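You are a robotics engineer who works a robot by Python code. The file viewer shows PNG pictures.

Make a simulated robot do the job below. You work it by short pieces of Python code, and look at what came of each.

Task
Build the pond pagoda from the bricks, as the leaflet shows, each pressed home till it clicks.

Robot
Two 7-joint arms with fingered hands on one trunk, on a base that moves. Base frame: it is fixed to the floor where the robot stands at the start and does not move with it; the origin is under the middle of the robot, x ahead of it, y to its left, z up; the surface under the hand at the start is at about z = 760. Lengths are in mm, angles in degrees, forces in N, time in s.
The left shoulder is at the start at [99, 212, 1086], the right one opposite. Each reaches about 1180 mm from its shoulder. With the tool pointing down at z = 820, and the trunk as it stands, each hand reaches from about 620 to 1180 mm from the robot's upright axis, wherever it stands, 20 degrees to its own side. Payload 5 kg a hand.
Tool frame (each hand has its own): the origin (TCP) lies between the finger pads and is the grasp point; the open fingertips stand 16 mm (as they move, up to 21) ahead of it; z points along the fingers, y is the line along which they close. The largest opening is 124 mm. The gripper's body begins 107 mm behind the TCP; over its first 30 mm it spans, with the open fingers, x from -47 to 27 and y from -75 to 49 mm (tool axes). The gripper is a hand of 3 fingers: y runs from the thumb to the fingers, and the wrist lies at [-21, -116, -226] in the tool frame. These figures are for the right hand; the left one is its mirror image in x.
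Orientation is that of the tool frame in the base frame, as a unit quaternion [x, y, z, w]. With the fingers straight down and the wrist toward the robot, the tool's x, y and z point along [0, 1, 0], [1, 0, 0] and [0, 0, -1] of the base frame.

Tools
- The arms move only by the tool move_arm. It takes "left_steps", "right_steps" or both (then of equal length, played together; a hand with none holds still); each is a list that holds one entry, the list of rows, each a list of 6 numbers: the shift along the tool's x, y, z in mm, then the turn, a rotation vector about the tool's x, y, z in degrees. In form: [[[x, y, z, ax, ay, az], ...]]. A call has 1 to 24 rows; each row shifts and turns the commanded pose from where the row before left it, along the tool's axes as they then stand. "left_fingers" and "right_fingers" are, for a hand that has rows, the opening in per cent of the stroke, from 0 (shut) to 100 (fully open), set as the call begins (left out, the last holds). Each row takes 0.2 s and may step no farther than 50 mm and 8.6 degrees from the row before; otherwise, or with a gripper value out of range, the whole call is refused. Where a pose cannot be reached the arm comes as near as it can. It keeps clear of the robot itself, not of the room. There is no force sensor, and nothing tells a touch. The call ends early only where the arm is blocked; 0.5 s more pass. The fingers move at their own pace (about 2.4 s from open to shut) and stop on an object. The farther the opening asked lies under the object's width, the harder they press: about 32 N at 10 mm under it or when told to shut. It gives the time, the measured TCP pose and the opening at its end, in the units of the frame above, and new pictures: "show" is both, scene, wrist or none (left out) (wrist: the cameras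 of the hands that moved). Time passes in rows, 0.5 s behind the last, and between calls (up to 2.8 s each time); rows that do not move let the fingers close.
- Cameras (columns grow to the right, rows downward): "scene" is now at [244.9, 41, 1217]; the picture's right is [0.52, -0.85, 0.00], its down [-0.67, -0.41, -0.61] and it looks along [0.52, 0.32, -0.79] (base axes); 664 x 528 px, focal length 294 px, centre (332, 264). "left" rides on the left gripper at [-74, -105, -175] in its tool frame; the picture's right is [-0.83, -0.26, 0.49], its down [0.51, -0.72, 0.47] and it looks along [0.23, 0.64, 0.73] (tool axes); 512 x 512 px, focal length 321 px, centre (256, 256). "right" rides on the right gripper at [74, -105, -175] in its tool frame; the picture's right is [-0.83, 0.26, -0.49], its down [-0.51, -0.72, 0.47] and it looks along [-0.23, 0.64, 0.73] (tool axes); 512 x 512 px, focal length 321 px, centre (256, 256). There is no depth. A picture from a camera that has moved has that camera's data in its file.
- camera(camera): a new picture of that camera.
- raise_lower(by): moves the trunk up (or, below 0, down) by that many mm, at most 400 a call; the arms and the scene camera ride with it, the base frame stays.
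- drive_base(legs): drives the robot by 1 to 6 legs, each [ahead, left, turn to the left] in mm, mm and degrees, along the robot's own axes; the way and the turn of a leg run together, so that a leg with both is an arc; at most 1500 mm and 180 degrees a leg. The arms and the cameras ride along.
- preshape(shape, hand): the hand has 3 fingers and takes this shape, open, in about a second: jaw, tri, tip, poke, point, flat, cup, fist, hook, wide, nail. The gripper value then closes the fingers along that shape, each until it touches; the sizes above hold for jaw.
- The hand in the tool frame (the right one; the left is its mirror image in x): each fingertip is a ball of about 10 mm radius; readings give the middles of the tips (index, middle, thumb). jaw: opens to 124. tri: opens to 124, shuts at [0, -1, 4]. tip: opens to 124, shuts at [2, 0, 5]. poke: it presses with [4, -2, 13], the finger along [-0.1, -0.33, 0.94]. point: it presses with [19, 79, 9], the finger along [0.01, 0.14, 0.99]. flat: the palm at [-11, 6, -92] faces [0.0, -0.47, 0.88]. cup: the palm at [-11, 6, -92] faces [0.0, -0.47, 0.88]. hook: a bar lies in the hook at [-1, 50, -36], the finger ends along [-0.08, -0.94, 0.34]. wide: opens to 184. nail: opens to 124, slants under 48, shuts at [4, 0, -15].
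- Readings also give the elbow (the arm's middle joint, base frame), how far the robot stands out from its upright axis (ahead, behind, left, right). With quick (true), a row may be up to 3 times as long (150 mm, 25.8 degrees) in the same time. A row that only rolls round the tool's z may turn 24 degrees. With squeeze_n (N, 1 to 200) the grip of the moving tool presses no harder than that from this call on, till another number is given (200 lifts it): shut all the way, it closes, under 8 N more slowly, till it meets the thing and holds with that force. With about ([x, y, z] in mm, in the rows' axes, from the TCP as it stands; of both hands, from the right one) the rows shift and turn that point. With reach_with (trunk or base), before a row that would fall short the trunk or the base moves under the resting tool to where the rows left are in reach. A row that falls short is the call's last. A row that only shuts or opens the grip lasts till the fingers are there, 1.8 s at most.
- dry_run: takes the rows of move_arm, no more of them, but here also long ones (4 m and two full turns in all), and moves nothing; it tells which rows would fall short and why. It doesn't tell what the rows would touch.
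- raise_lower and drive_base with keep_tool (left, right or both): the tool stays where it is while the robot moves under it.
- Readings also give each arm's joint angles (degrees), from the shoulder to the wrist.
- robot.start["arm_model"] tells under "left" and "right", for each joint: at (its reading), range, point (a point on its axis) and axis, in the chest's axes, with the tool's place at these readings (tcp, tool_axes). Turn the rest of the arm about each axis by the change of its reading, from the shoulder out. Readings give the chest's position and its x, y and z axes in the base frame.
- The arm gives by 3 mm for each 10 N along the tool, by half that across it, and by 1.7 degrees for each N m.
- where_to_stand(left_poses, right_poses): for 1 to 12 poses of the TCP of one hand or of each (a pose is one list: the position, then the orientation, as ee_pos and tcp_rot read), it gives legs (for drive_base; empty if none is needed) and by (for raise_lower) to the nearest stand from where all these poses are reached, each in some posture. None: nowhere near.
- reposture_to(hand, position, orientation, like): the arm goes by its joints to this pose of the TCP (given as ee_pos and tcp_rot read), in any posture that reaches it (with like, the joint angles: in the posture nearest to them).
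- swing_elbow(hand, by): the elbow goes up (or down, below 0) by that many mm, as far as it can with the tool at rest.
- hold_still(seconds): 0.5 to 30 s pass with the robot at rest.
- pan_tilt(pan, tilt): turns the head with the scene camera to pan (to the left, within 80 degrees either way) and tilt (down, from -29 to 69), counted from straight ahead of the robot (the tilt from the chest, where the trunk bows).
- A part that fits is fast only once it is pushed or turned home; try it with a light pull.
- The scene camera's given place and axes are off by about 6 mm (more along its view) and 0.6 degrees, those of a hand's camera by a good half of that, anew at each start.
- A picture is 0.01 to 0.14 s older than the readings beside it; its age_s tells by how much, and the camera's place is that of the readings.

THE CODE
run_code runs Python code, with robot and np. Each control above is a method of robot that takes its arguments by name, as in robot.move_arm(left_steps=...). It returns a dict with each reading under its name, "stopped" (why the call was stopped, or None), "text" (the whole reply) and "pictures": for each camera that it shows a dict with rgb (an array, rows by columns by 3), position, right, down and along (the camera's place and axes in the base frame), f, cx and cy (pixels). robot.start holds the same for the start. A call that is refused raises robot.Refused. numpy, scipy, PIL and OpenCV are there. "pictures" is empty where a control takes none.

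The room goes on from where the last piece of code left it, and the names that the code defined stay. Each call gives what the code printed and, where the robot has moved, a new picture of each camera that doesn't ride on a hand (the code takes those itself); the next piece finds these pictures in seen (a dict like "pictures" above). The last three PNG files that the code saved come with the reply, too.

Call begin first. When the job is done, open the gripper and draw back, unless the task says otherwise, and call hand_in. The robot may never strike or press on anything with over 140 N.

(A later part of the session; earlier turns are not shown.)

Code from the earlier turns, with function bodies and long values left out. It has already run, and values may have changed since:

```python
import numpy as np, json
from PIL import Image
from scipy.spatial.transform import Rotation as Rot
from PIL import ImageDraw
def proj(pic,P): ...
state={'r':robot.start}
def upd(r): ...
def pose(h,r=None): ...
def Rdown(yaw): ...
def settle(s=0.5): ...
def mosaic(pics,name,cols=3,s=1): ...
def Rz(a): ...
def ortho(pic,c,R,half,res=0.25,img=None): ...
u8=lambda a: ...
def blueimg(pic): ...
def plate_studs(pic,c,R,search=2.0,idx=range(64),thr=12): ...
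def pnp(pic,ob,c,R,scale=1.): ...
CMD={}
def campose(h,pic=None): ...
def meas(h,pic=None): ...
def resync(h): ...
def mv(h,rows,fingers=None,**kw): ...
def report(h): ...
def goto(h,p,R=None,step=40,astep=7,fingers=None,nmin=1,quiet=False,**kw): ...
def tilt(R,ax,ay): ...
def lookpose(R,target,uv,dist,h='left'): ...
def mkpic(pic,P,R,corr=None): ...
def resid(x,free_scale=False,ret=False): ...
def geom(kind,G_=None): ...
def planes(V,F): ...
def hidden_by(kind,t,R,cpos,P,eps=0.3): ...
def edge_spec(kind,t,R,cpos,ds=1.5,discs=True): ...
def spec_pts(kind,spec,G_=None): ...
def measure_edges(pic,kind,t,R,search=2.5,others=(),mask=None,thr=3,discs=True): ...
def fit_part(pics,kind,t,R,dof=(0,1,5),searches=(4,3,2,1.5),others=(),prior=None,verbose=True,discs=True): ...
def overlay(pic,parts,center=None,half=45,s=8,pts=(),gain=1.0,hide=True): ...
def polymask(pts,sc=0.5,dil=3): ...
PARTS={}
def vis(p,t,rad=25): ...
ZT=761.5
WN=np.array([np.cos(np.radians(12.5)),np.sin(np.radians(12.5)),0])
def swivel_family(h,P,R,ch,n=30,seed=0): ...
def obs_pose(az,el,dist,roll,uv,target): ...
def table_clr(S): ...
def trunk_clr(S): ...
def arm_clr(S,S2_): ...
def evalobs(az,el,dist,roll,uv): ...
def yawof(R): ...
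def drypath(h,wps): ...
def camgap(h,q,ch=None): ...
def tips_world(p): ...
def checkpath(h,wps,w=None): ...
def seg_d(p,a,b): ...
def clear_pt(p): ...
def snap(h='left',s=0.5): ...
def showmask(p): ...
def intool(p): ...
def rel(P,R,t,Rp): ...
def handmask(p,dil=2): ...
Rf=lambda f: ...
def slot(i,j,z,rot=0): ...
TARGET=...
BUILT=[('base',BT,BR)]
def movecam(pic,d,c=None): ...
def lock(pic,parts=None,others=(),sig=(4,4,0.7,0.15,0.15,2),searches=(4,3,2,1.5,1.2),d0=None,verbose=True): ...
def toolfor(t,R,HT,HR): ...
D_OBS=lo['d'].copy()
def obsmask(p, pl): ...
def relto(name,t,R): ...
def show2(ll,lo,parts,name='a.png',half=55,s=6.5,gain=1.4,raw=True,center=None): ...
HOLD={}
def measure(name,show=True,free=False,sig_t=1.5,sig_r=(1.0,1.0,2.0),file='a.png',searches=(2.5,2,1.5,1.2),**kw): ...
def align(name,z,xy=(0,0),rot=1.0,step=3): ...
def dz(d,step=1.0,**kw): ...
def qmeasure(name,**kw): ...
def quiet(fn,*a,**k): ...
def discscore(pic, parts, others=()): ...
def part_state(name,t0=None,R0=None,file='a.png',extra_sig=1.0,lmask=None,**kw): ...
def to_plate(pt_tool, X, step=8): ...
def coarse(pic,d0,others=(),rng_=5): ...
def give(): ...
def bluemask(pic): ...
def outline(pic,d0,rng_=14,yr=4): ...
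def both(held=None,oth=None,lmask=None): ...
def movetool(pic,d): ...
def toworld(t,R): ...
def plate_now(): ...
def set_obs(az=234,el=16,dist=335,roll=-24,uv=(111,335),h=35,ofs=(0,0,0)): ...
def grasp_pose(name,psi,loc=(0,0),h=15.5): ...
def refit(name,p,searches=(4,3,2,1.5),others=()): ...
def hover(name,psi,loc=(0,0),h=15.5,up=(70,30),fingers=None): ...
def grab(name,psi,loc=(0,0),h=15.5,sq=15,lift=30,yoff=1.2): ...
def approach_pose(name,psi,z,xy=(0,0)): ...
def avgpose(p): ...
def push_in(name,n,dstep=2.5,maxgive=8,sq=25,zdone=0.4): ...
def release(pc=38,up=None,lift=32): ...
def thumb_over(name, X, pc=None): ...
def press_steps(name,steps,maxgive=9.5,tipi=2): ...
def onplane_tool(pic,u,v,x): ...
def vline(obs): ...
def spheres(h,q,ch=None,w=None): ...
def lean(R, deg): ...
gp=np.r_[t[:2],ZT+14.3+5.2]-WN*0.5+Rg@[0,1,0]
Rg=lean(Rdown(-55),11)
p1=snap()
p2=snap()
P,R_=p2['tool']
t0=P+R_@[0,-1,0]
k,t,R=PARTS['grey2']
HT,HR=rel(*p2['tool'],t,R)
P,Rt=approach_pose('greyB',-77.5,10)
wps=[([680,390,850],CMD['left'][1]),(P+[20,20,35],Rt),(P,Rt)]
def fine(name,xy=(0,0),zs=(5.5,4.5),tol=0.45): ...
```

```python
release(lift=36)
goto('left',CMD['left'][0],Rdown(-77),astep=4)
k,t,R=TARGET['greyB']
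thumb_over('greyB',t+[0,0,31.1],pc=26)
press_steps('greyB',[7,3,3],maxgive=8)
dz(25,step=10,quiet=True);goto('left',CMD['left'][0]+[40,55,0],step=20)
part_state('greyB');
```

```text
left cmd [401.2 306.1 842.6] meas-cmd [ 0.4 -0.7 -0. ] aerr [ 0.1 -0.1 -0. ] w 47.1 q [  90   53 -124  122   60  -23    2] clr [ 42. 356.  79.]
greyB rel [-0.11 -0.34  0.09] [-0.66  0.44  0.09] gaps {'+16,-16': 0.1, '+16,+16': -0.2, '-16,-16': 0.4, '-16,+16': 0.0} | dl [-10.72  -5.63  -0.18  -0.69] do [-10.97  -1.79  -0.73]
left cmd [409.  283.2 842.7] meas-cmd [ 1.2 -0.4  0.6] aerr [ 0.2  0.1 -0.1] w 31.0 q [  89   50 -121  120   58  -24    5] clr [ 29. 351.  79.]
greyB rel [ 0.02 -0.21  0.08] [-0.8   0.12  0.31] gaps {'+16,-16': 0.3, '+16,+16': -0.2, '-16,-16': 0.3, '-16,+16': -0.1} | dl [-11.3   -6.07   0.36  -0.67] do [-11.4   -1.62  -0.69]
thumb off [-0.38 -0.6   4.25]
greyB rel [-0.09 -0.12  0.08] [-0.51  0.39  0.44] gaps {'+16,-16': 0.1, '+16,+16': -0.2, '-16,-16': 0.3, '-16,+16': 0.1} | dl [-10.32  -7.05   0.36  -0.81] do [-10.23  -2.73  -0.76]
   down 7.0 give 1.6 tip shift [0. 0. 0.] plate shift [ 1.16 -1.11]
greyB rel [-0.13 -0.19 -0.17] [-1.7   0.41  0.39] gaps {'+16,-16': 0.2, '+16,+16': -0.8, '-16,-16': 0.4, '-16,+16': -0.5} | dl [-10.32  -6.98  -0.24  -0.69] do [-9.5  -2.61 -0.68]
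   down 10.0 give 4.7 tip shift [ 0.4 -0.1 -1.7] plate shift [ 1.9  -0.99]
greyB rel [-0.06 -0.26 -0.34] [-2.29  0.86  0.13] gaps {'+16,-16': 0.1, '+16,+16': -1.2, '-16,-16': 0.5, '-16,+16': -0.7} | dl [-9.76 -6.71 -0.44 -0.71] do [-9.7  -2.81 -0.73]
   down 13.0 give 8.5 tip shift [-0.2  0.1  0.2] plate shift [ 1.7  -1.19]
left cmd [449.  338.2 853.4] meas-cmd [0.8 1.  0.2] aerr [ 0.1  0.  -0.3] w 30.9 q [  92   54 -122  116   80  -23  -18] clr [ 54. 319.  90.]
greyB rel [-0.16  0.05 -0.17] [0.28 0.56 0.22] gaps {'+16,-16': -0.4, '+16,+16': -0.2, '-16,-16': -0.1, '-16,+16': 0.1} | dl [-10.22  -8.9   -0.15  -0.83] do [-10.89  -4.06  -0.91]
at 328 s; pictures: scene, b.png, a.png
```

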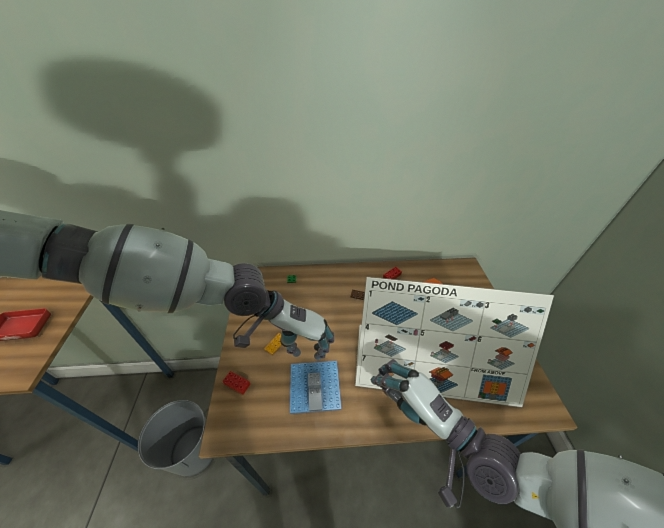

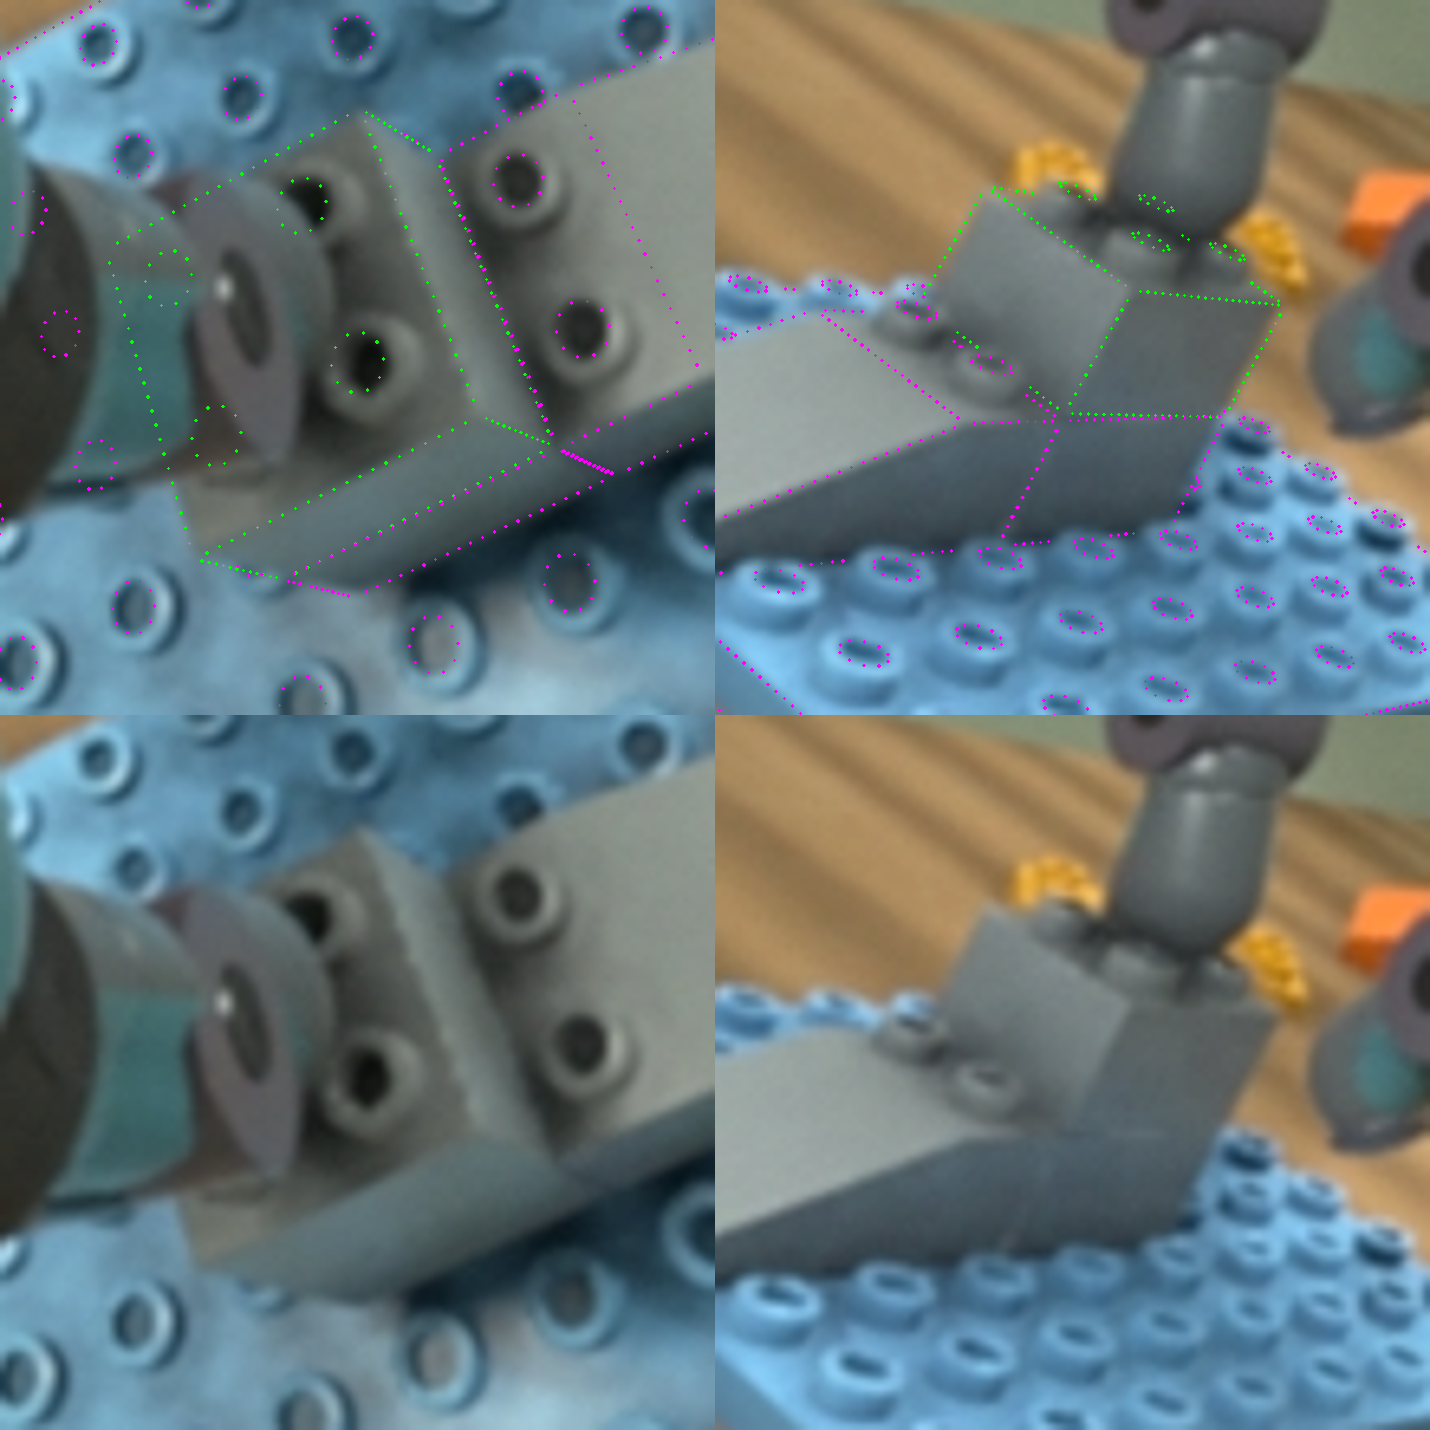

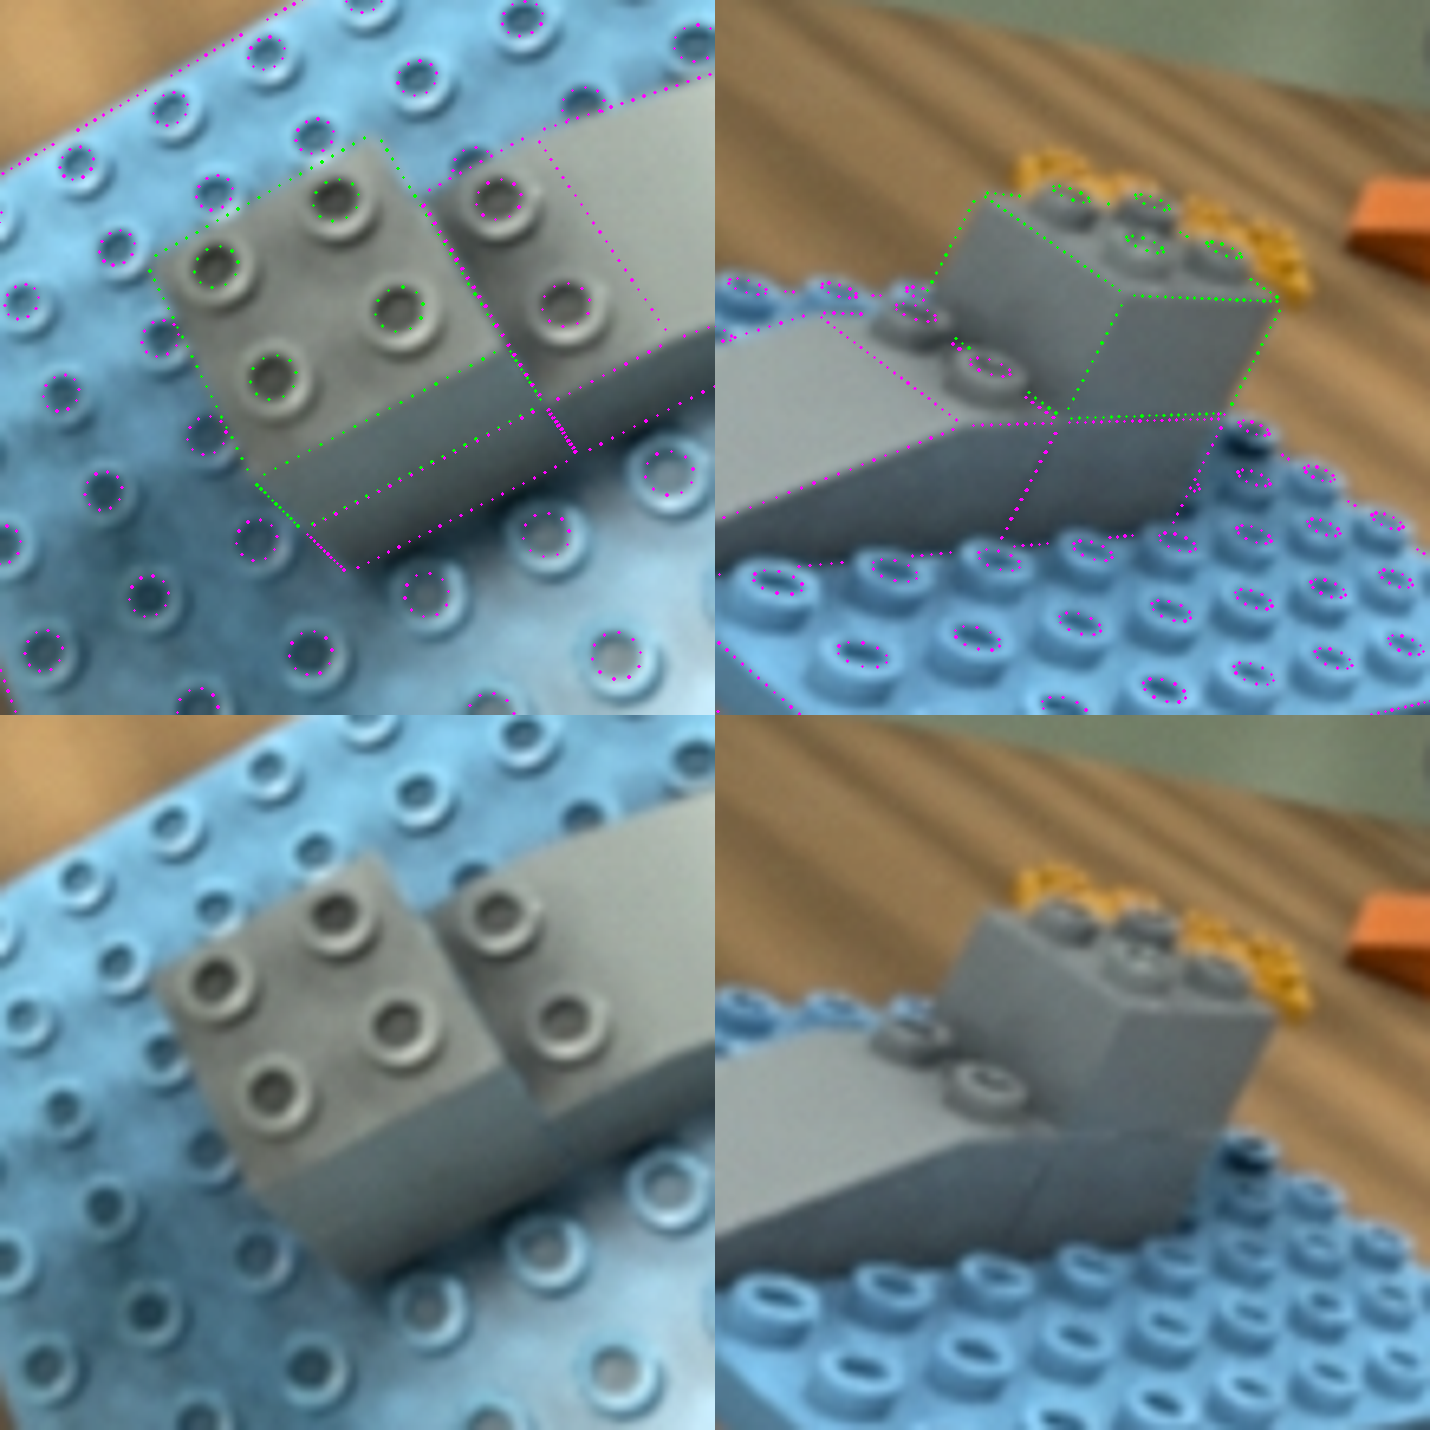

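```python
BUILT.append(TARGET['greyB'])
goto('left',[380,340,880],Rdown(-55),step=25);goto('left',[325,300,850],Rdown(-33),step=25)
ims=[];PROF={}
for shape,pcs in (('tri',(26,)),('tip',(26,)),('nail',(34,26))):
    if state['r']['left_shape']!=shape: upd(robot.preshape(shape=shape,hand='left'))
    for pc in pcs:
        mv('left',[[0]*6],fingers=pc);pl=snap('left');po=movecam(snap('right',0),D_OBS);P,R=pl['tool']
        o=u8(ortho(po,P+R@[0,0,-15],np.array([R[:,1],-R[:,2],R[:,0]]).T,60,1/6)*1.3);im=Image.fromarray(o);d=ImageDraw.Draw(im)
        for v in range(-60,61,10):
            for u in range(-60,61,10): d.ellipse([360+u*6-1.5,360+(v+15)*6-1.5,360+u*6+1.5,360+(v+15)*6+1.5],fill=(255,0,0) if u==0 or v==0 else (255,255,0))
        for t in pl['tips']: d.ellipse([360+t[1]*6-4,360+(t[2]+15)*6-4,360+t[1]*6+4,360+(t[2]+15)*6+4],fill=(0,255,0))
        d.text((5,5),f'{shape} {pc}',fill=(255,255,255));ims.append(np.array(im));print(shape,pc,state['r']['left_width'],pl['tips'].tolist())
mosaic(ims,'a.png',2)
```

```text
left cmd [380. 340. 880.] meas-cmd [-0.5  0.   0.5] aerr [ 0.4 -0.  -0.4] w 30.9 q [  77   64 -107  132   36  -38   32] clr [ 94. 416. 116.]
left cmd [325. 300. 850.] meas-cmd [-0.  -0.5  1.4] aerr [ 0.2 -0.  -0. ] w 30.9 q [  59   58 -100  138    8  -60   66] clr [ 98. 461.  88.]
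tri 26 30.9 [[-11.5, 26.4, 5.5], [12.0, 25.8, 5.1], [-0.2, -27.3, 4.4]]
tip 26 30.2 [[-0.9, 24.7, 4.7], [13.5, -3.8, -57.4], [-1.0, -27.1, 4.3]]
nail 34 41.9 [[-4.8, 31.5, -15.0], [12.6, -4.9, -56.4], [-2.2, -32.3, -16.9]]
nail 26 31.4 [[-4.0, 25.9, -13.7], [12.9, -4.0, -57.2], [-2.0, -27.2, -15.6]]
at 339 s; pictures: scene, a.png
```

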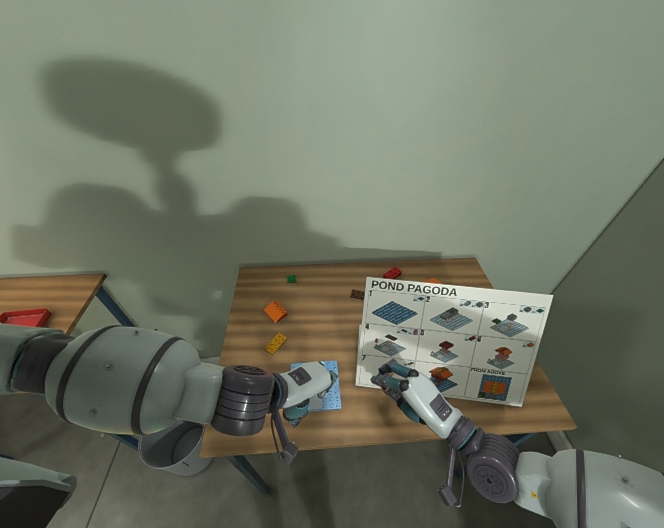

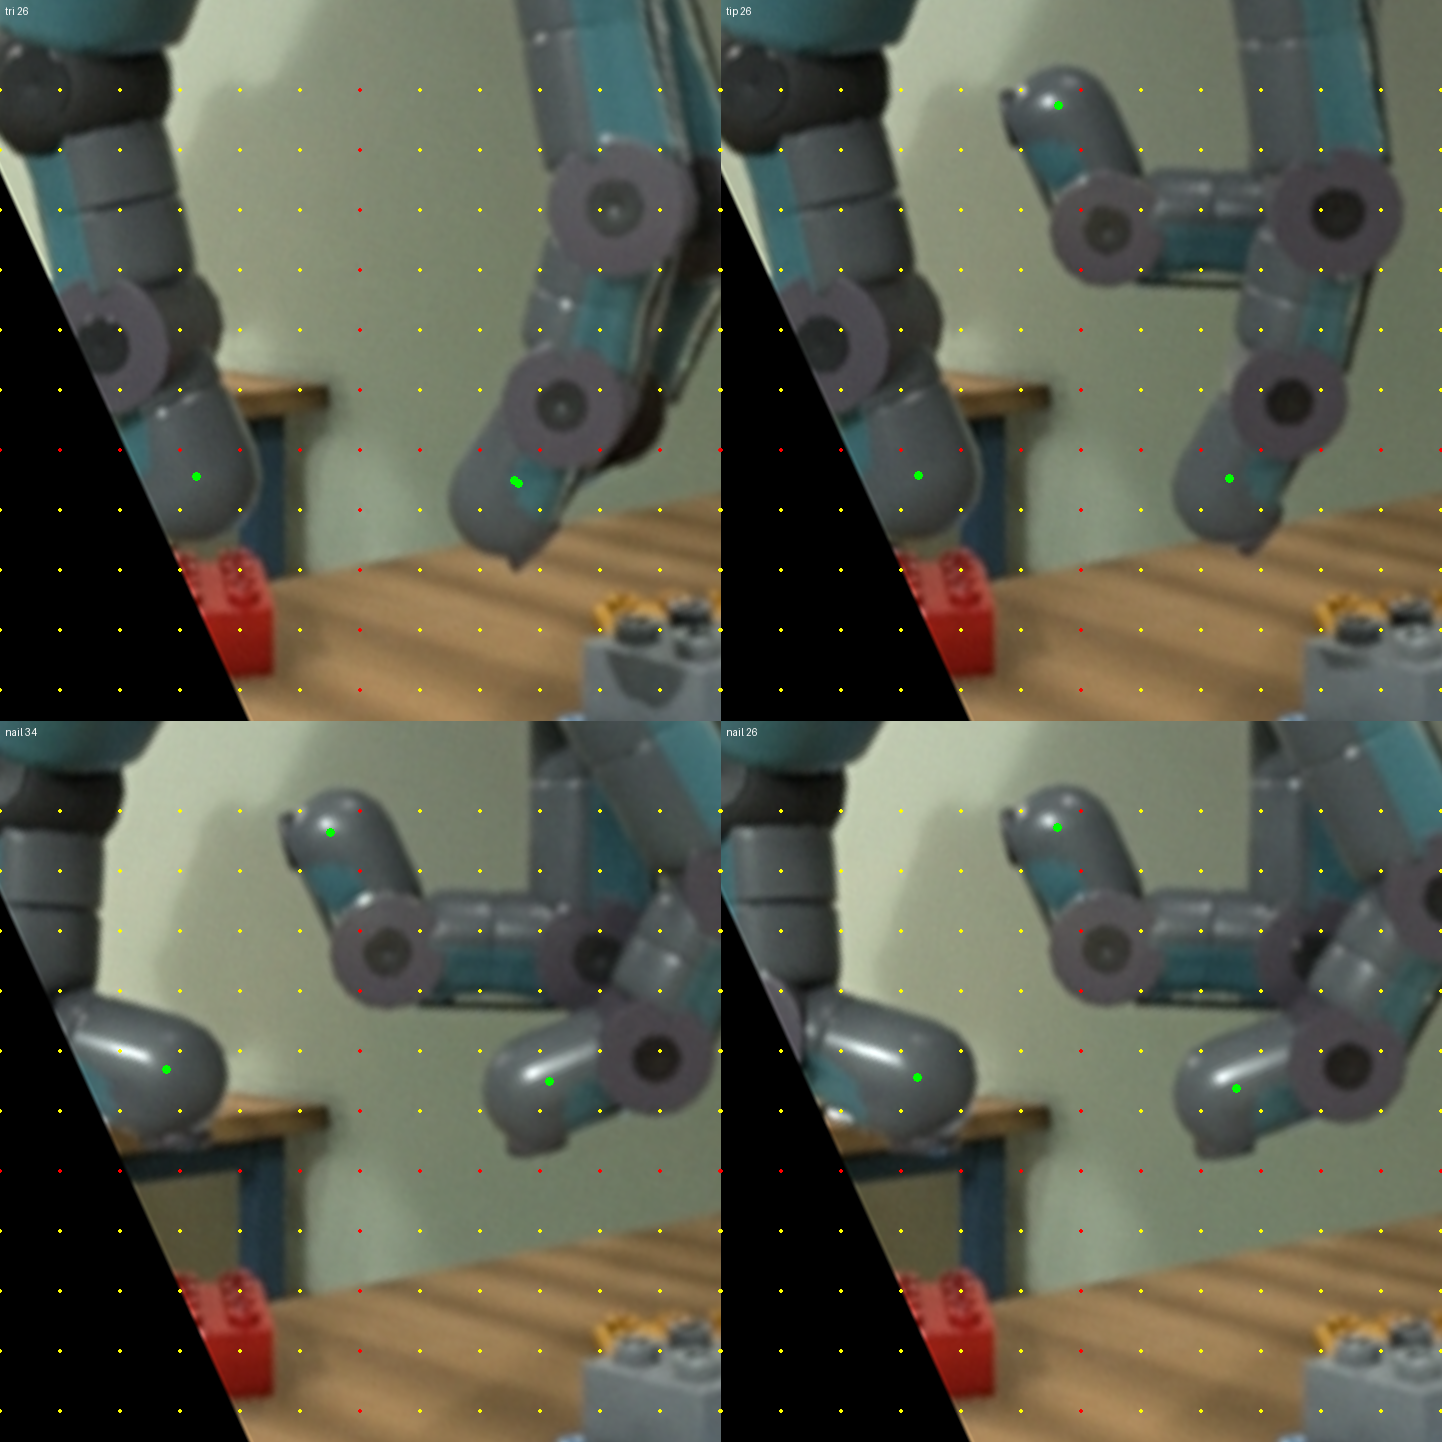

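```python
goto('left',[420,380,880],Rdown(-55),step=30,fingers=35)
set_obs(az=232,el=17,dist=350,roll=-24,uv=(105,325),h=20,ofs=(-20,20,0))
NP=np.array([-3.3,-0.6,-2.7])   # point between the nails' undersides in the tool frame
def nail_pose(name,psi,ln=0,h=0.0):
    k,t,R=PARTS[name];y=yawof(R);y=y+90*np.round((psi-y)/90);Rg=lean(Rdown(y),ln)
    return np.r_[t[:2],ZT+h]-Rg@NP,Rg
gp,Rg=nail_pose('green',-77,5)
wps=[([620,450,850],Rdown(-70)),(gp+[-5,0,65],Rg),(gp,Rg)];checkpath('left',wps)
goto('left',*wps[0],step=30);goto('left',*wps[1],step=20,astep=5)
p=snap();refit('green',p);Image.fromarray(overlay(showmask(p),[PARTS['green']],half=75,s=6,gain=1.5,pts=tips_world(p))).save('a.png');print(state['r']['left_width'],p['tips'])
```

```text
left cmd [420. 380. 880.] meas-cmd [ 1.  -1.5  0.2] aerr [ 0.1  0.1 -0.1] w 43.0 q [  82   66 -110  127   47  -32   22] clr [110. 367. 118.]
[366. 172. 860.] ok True q [  31.   59.  -85.  119. -104.  -36.  143.] clr [ 66. 466.  73.] elbow [  88. -394. 1115.] camgap (0, 999)
right cmd [366.3 172.2 860.4] meas-cmd [-1.   0.7  0. ] aerr [-0.   0.  -0.1] w 0.0 q [  32   59  -85  119 -103  -36  142] clr [ 82. 487.  73.]
[620. 450. 850.] ok True q [  87.   54. -109.   90.  116.  -33.  -54.] clr [114. 146.  87.] elbow [ 283.  785. 1293.] camgap (0, 999)
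[764. 468. 824.] ok True q [ 80.  39. -98.  59. 127. -46. -80.] clr [215.   8.  62.] elbow [ 353.  693. 1238.] camgap (38, 101)
[769. 468. 759.] ok True q [ 74.  34. -96.  48. 129. -46. -88.] clr [291.   3.  -3.] elbow [ 360.  657. 1194.] camgap (37, 101)
left cmd [620. 450. 850.] meas-cmd [ 1.  -2.6  1.5] aerr [ 0.1  0.1 -0.2] w 43.0 q [  85   54 -106   90  114  -34  -54] clr [202. 145.  89.]
left cmd [763.6 467.6 824.1] meas-cmd [ 1.6 -1.   0.9] aerr [ 0.3  0.1 -0.2] w 43.0 q [ 79  39 -97  58 125 -46 -80] clr [288.   7.  63.]
p22 t [760.7  468.72 761.5 ] ypr [-76.34   0.     0.  ] n 175 mad 0.11
   moved [-4.35  1.37] 0.27
43.0 [[ -3.4  31.2 -14.4]
 [ 12.9  -4.  -57.2]
 [ -2.9 -33.1 -16.3]]
at 347 s; pictures: scene, a.png
```

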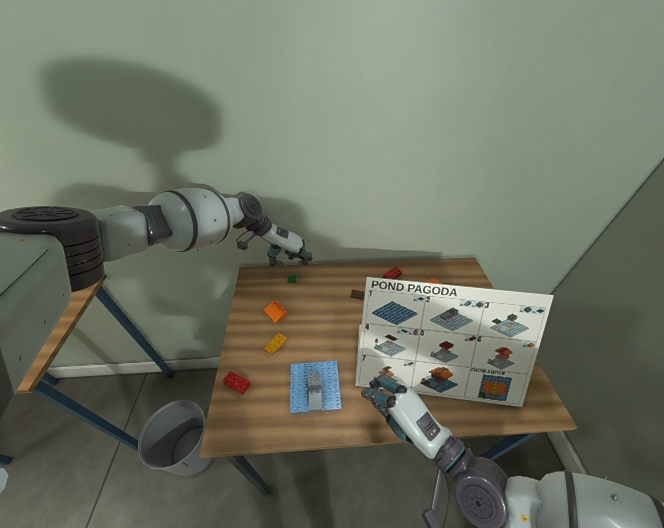

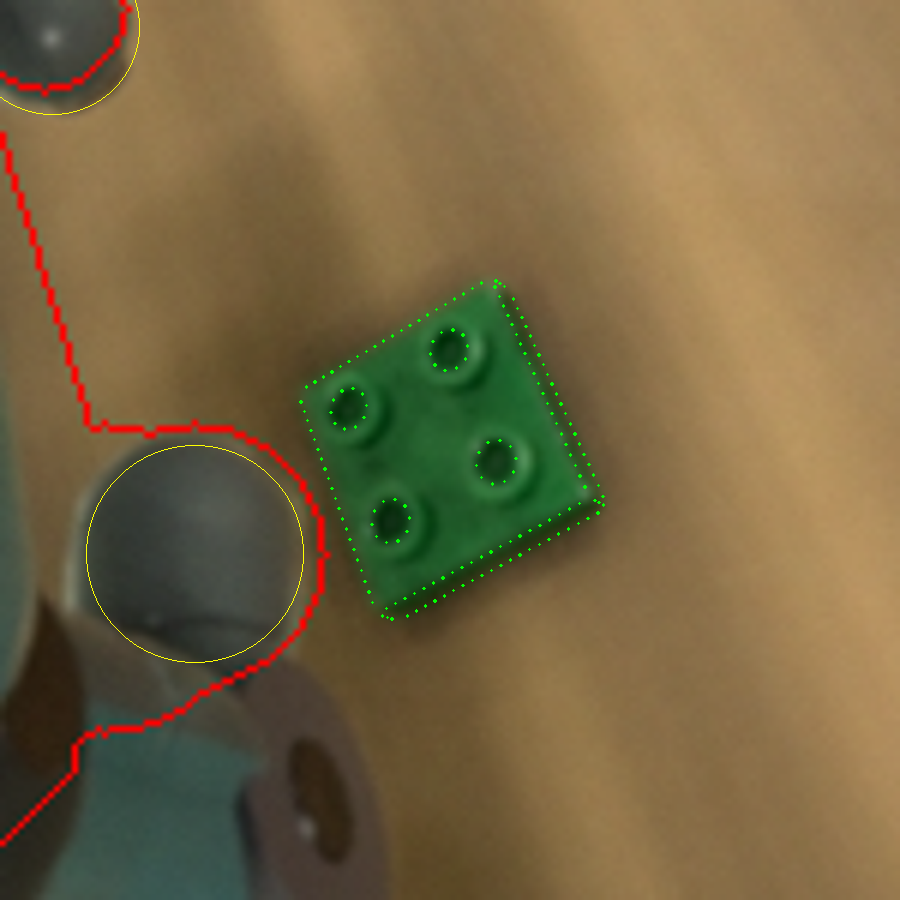

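```python
gp,Rg=nail_pose('green',-77,7,h=0.0)
goto('left',gp+[0,0,20],Rg,step=10);p=snap();refit('green',p)
gp,Rg=nail_pose('green',-77,7,h=0.0)
goto('left',gp+[0,0,4],Rg,step=6,quiet=True);goto('left',gp,Rg,step=2)
p1=snap();print(p1['tips'].tolist(),campose('left',p1)[0]-CMD['left'][0])
mv('left',[[0]*6],fingers=0,squeeze_n=6);p2=snap(s=1.0);print(state['r']['left_width'],p2['tips'].tolist())
refit('green',p2,searches=(3,2,1.5));k,t,R=PARTS['green'];HT,HR=rel(*p2['tool'],t,R);HOLD.update(t=HT,R=HR,kind=k);print(HT)
dz(16,step=8);p3=snap();print(state['r']['left_width'],p3['tips'].tolist())
mosaic([overlay(intool(p),[(k,HT,HR)],half=50,s=5,gain=1.7) for p in (p1,p2,p3)],'a.png',3)
```

```text
left cmd [764.3 469.  779.2] meas-cmd [ 0.1 -1.6  2.2] aerr [ 0.2 -0.1 -0.5] w 43.0 q [ 75  37 -94  56 124 -44 -84] clr [299.  16.  20.]
p22 t [760.68 469.65 761.5 ] ypr [-76.31   0.     0.  ] n 134 mad 0.16
   moved [-0.02  0.92] 0.02
left cmd [764.3 469.9 759.2] meas-cmd [ 1.5 -2.   2.5] aerr [ 0.2 -0.1 -0.4] w 43.0 q [ 74  36 -94  52 126 -44 -86] clr [310.  14.  -2.]
[[-3.4, 31.2, -14.4], [12.9, -4.0, -57.2], [-2.9, -33.1, -16.3]] [ 0.64 -0.32 -0.1 ]
19.3 [[-3.9, 17.7, -13.9], [12.3, -3.8, -71.3], [-3.3, -23.3, -16.2]]
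p22 t [760.84 470.32 761.5 ] ypr [-76.61   0.     0.  ] n 58 mad 0.18
   moved [0.16 0.67] -0.3
[-3.44 -2.08 -1.67]
left cmd [764.3 469.9 775.2] meas-cmd [ 1.  -2.8  0.1] aerr [ 0.3 -0.1 -0.3] w 10.0 q [ 75  37 -95  54 125 -44 -84] clr [303.  14.  15.]
0.2 [[-6.5, 6.3, -13.3], [13.0, -3.4, -57.9], [-3.4, -11.6, -16.0]]
at 356 s; pictures: scene, a.png
```

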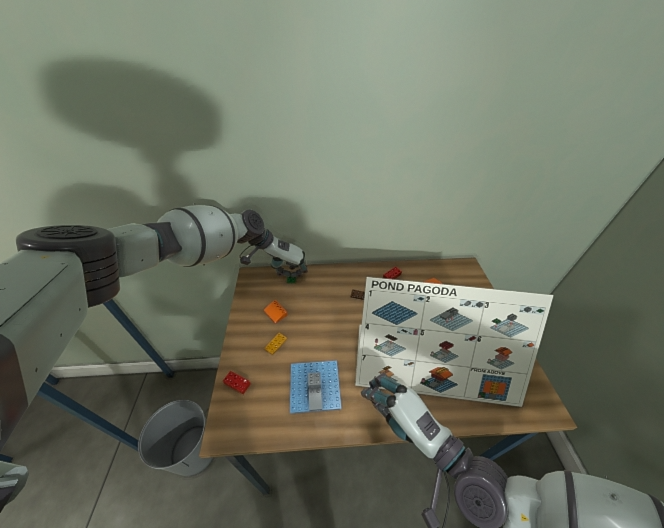

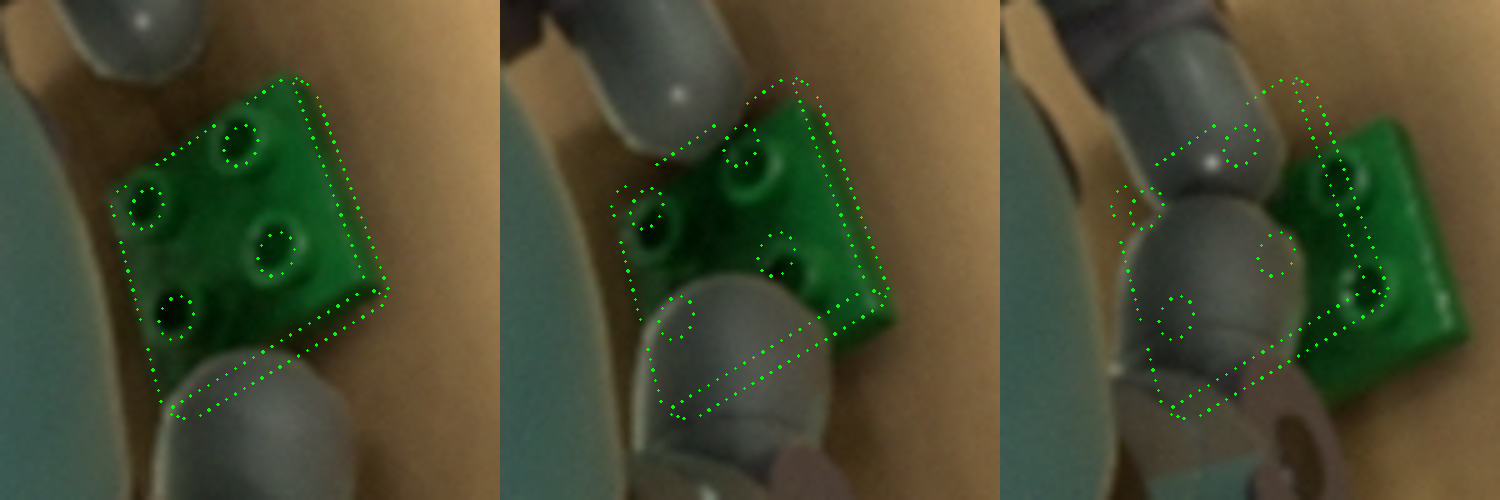

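```python
dz(8,step=8,fingers=35,squeeze_n=30);mv('left',[[0]*6],fingers=35)
p=snap();print(state['r']['left_width']);k,t,R=PARTS['green'];PARTS['green']=(k,t+[-0.5,2.5,0],R);refit('green',p,searches=(5,4,3,2,1.5))
ims=[overlay(p,[PARTS['green']],half=50,s=5,gain=1.7)]
gp,Rg=nail_pose('green',-77,6,h=0.0)
goto('left',gp+[0,0,4],Rg,step=7,quiet=True)
for h in (4,1,-1,-3):
    goto('left',gp+[0,0,h],Rg,step=1.5,quiet=True);state['loaded']=True;p=snap();state['loaded']=False
    q=mkpic(p,*CMD['left']);t1,R1=quiet(fit_part,[q],'p22',PARTS['green'][1],PARTS['green'][2],dof=(0,1,5))
    print(h,'ee',np.round(pose('left')[0]-CMD['left'][0],1),'cam',np.round(campose('left',p)[0]-CMD['left'][0],1),'apparent shift',Rg.T@(t1-PARTS['green'][1]),p['tips'][[0,2]].tolist())
ims.append(overlay(p,[PARTS['green']],half=50,s=5,gain=1.7));mosaic(ims,'a.png',2)
```

```text
left cmd [764.3 469.9 783.2] meas-cmd [ 1.1 -2.1  1.2] aerr [ 0.4 -0.1 -0.4] w 24.2 q [ 75  37 -95  56 125 -44 -84] clr [301.  14.  23.]
43.3
p22 t [757.96 470.3  761.5 ] ypr [-81.21   0.     0.  ] n 142 mad 0.19
   moved [-2.39 -2.52] -4.59
4 ee [ 1.6 -2.2  1.6] cam [ 0.9 -1.6  1. ] apparent shift [-1.06 -1.71 -0.11] [[-3.9, 32.4, -13.7], [-2.5, -33.2, -16.2]]
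1 ee [ 1.3 -2.   1.7] cam [ 0.7 -1.6  0.5] apparent shift [-0.89 -1.32 -0.09] [[-3.9, 32.4, -13.7], [-2.5, -33.2, -16.2]]
-1 ee [ 2.5 -0.6  0.7] cam [ 1.6 -1.2  1.7] apparent shift [-1.1  -1.25 -0.12] [[-3.9, 32.4, -13.7], [-2.5, -33.2, -16.2]]
-3 ee [ 1.6 -2.1  0.7] cam [ 0.3 -0.6  2.4] apparent shift [-1.28 -1.64 -0.13] [[-3.9, 32.4, -13.7], [-2.5, -33.2, -16.2]]
at 364 s; pictures: scene, a.png
```

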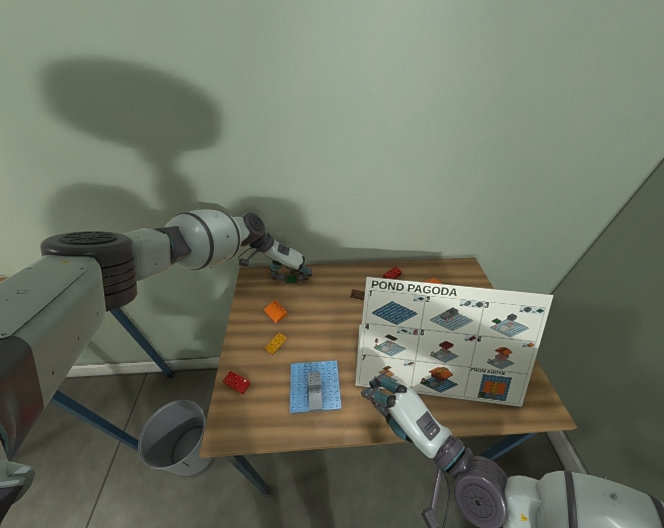

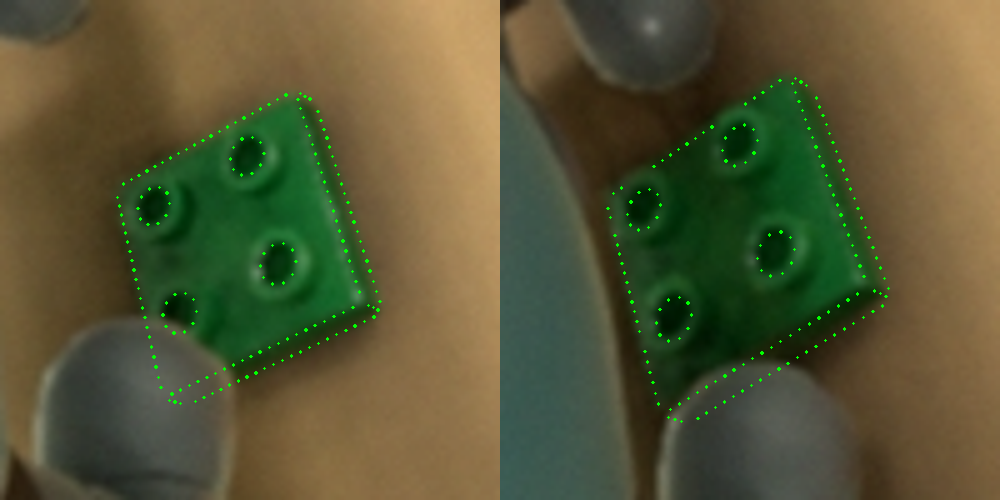

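```python
def probe(name,gp,Rg,hs):
    k,t,R=PARTS[name]
    for h in hs:
        goto('left',gp+[0,0,h],Rg,step=1.5,quiet=True);state['loaded']=True;p=snap();state['loaded']=False
        q=mkpic(p,*CMD['left']);t1,R1=quiet(fit_part,[q],k,t,R,dof=(0,1,5))
        print(h,'ee',np.round(pose('left')[0]-CMD['left'][0],1),'cam',np.round(campose('left',p)[0]-CMD['left'][0],1),'apparent shift',Rg.T@(t1-t),p['tips'][[0,2]].tolist())
    return p
p=probe('green',gp,Rg,(-4.5,-6,-7.5))
Image.fromarray(overlay(p,[PARTS['green']],half=50,s=7,gain=1.7)).save('a.png')
```

```text
-4.5 ee [ 1.9 -2.2  1.6] cam [ 2.7 -0.4  2.9] apparent shift [-1.26 -2.11 -0.13] [[-3.6, 30.9, -14.4], [-2.5, -33.2, -16.2]]
-6 ee [ 1.7 -2.2  4. ] cam [ 2.8 -0.5  4.2] apparent shift [0.42 0.47 0.04] [[-3.6, 30.9, -14.4], [-2.5, -33.2, -16.2]]
-7.5 ee [ 1.8 -2.3  5.2] cam [ 1.1 -2.2  4.4] apparent shift [-0.34  2.7  -0.04] [[-3.6, 30.9, -14.4], [-2.5, -33.2, -16.2]]
at 366 s; pictures: scene, a.png
```

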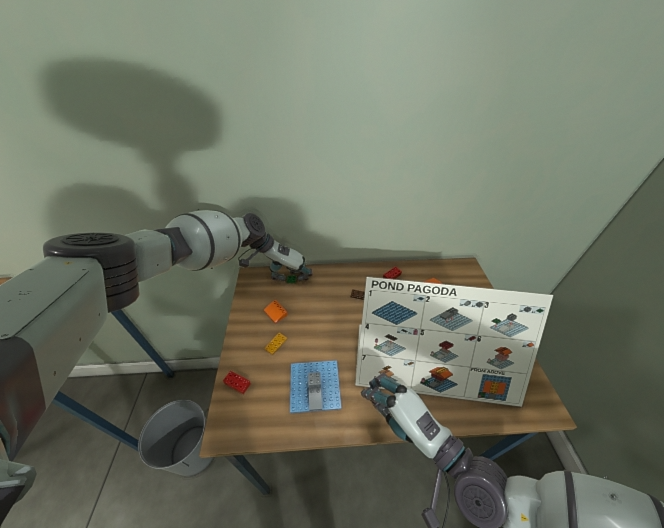

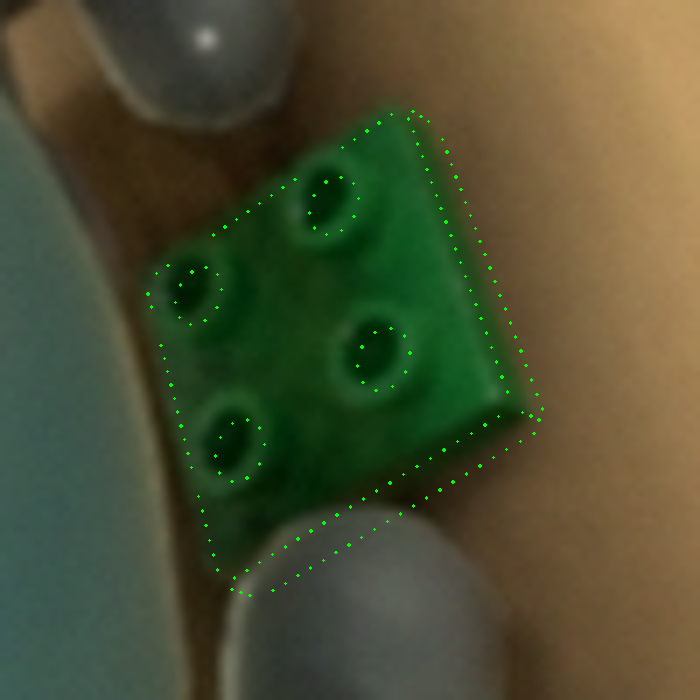

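```python
goto('left',gp+[0,0,-6.3],Rg,step=1.5,quiet=True)
mv('left',[[0]*6],fingers=0,squeeze_n=8);state['loaded']=True;p2=snap(s=1.0);state['loaded']=False;print(state['r']['left_width'],p2['tips'].tolist(),pose('left')[0]-CMD['left'][0])
dz(24,step=8);p3=snap();print(state['r']['left_width'],p3['tips'].tolist())
HT=np.array([-3.4,-2,-5.0]);HR=p3['tool'][1].T@PARTS['green'][2]
mosaic([overlay(intool(p),[('p22',HT,HR)],half=50,s=7,gain=1.7) for p in (p2,p3)],'a.png',2)
```

```text
25.8 [[-4.6, 22.4, -15.4], [13.1, -4.4, -64.6], [-2.8, -24.6, -16.1]] [ 1.63 -1.75  4.04]
left cmd [761.6 470.3 776.9] meas-cmd [ 1.  -1.1  0.8] aerr [ 0.1  0.  -0.2] w 23.6 q [ 74  35 -93  51 126 -49 -90] clr [301.   4.  16.]
23.0 [[-4.2, 21.3, -14.5], [12.7, -3.8, -67.0], [-2.8, -24.6, -16.1]]
at 371 s; pictures: scene, a.png
```

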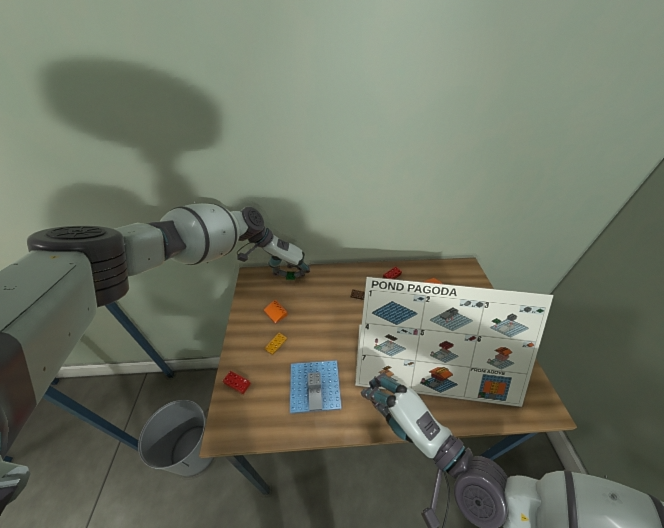

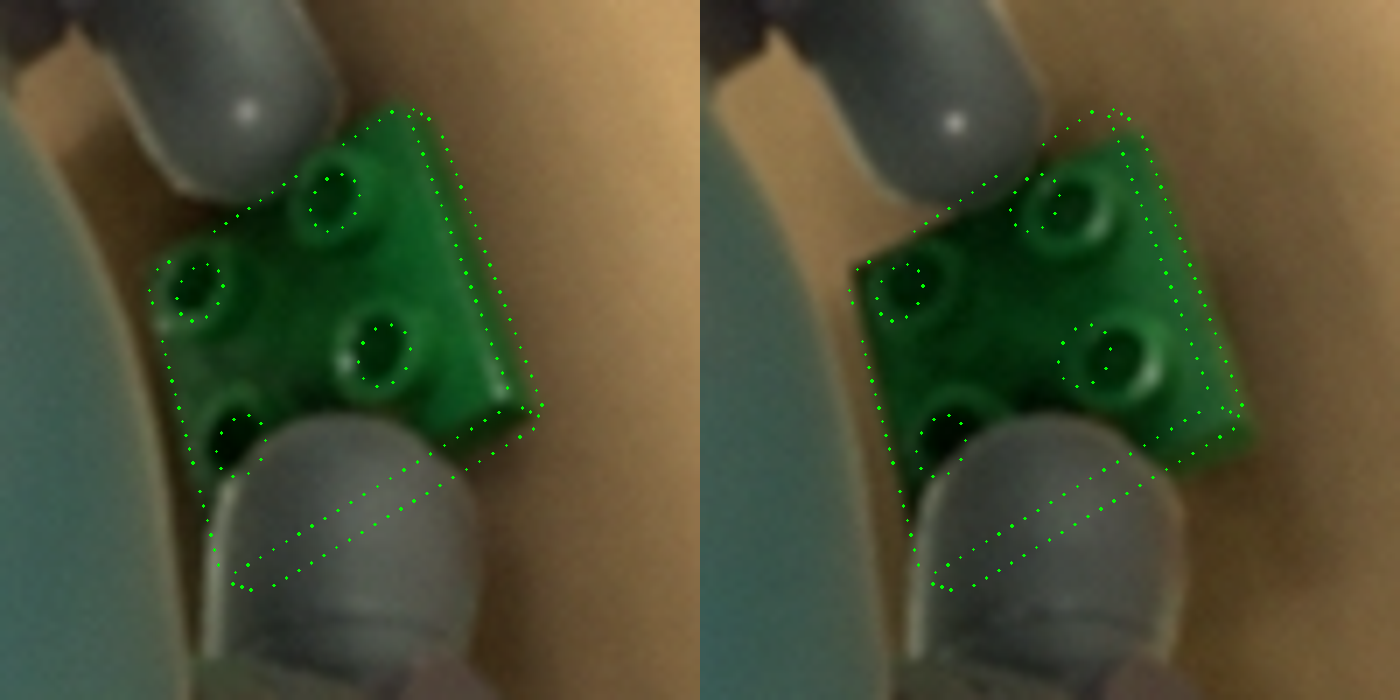

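```python
def inhand_fit(p,kind,HT,HR,tries=(-25,-12,0,12,25),ctr=(0,0,6)):
    q=intool(p);best=None
    for a in tries:
        Q=Rot.from_rotvec([0,np.radians(a),0]).as_matrix();c=HT+HR@np.array(ctr,float);t0=c+Q@(HT-c);R0=Q@HR
        pr=lambda t,R_:np.r_[(t+R_@np.array(ctr,float)-c)/2.0,np.degrees(Rot.from_matrix(R_@R0.T).as_rotvec())/np.array([5,20,5.])]
        t1,R1=quiet(fit_part,[q],kind,t0,R0,dof=range(6),searches=(5,4,3,2,1.5),prior=pr)
        m=measure_edges(q,kind,t1,R1,1.5);e=((proj(q,t1+spec_pts(kind,m[0])[0]@R1.T)-m[1])*m[2]).sum(1);sc=(m[3]*np.exp(-(e/0.5)**2)).sum()
        if best is None or sc>best[0]: best=(sc,t1,R1)
    return best[1:]
goto('left',[690,440,779],step=15)
p4=snap();print(state['r']['left_width'],p4['tips'].tolist())
ims=[]
for p in (p3,p4):
    t1,R1=inhand_fit(p,'p22',HT,HR);print(t1,np.degrees(Rot.from_matrix(R1@HR.T).as_rotvec()));ims.append(overlay(intool(p),[('p22',t1,R1)],half=50,s=7,gain=1.7))
mosaic(ims,'a.png',2)
```

```text
left cmd [690. 440. 779.] meas-cmd [-0.2 -2.8  1.1] aerr [ 0.1 -0.1 -0.2] w 23.0 q [  76   44 -100   71  121  -39  -79] clr [236.  82.  18.]
23.0 [[-4.2, 21.3, -14.5], [12.7, -2.9, -66.5], [-2.8, -24.6, -16.1]]
[-2.97 -2.75 -4.09] [ 2.5  12.9   0.23]
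[-2.45 -2.83 -4.09] [ 2.63 17.47 -2.64]
at 373 s; pictures: scene, a.png
```

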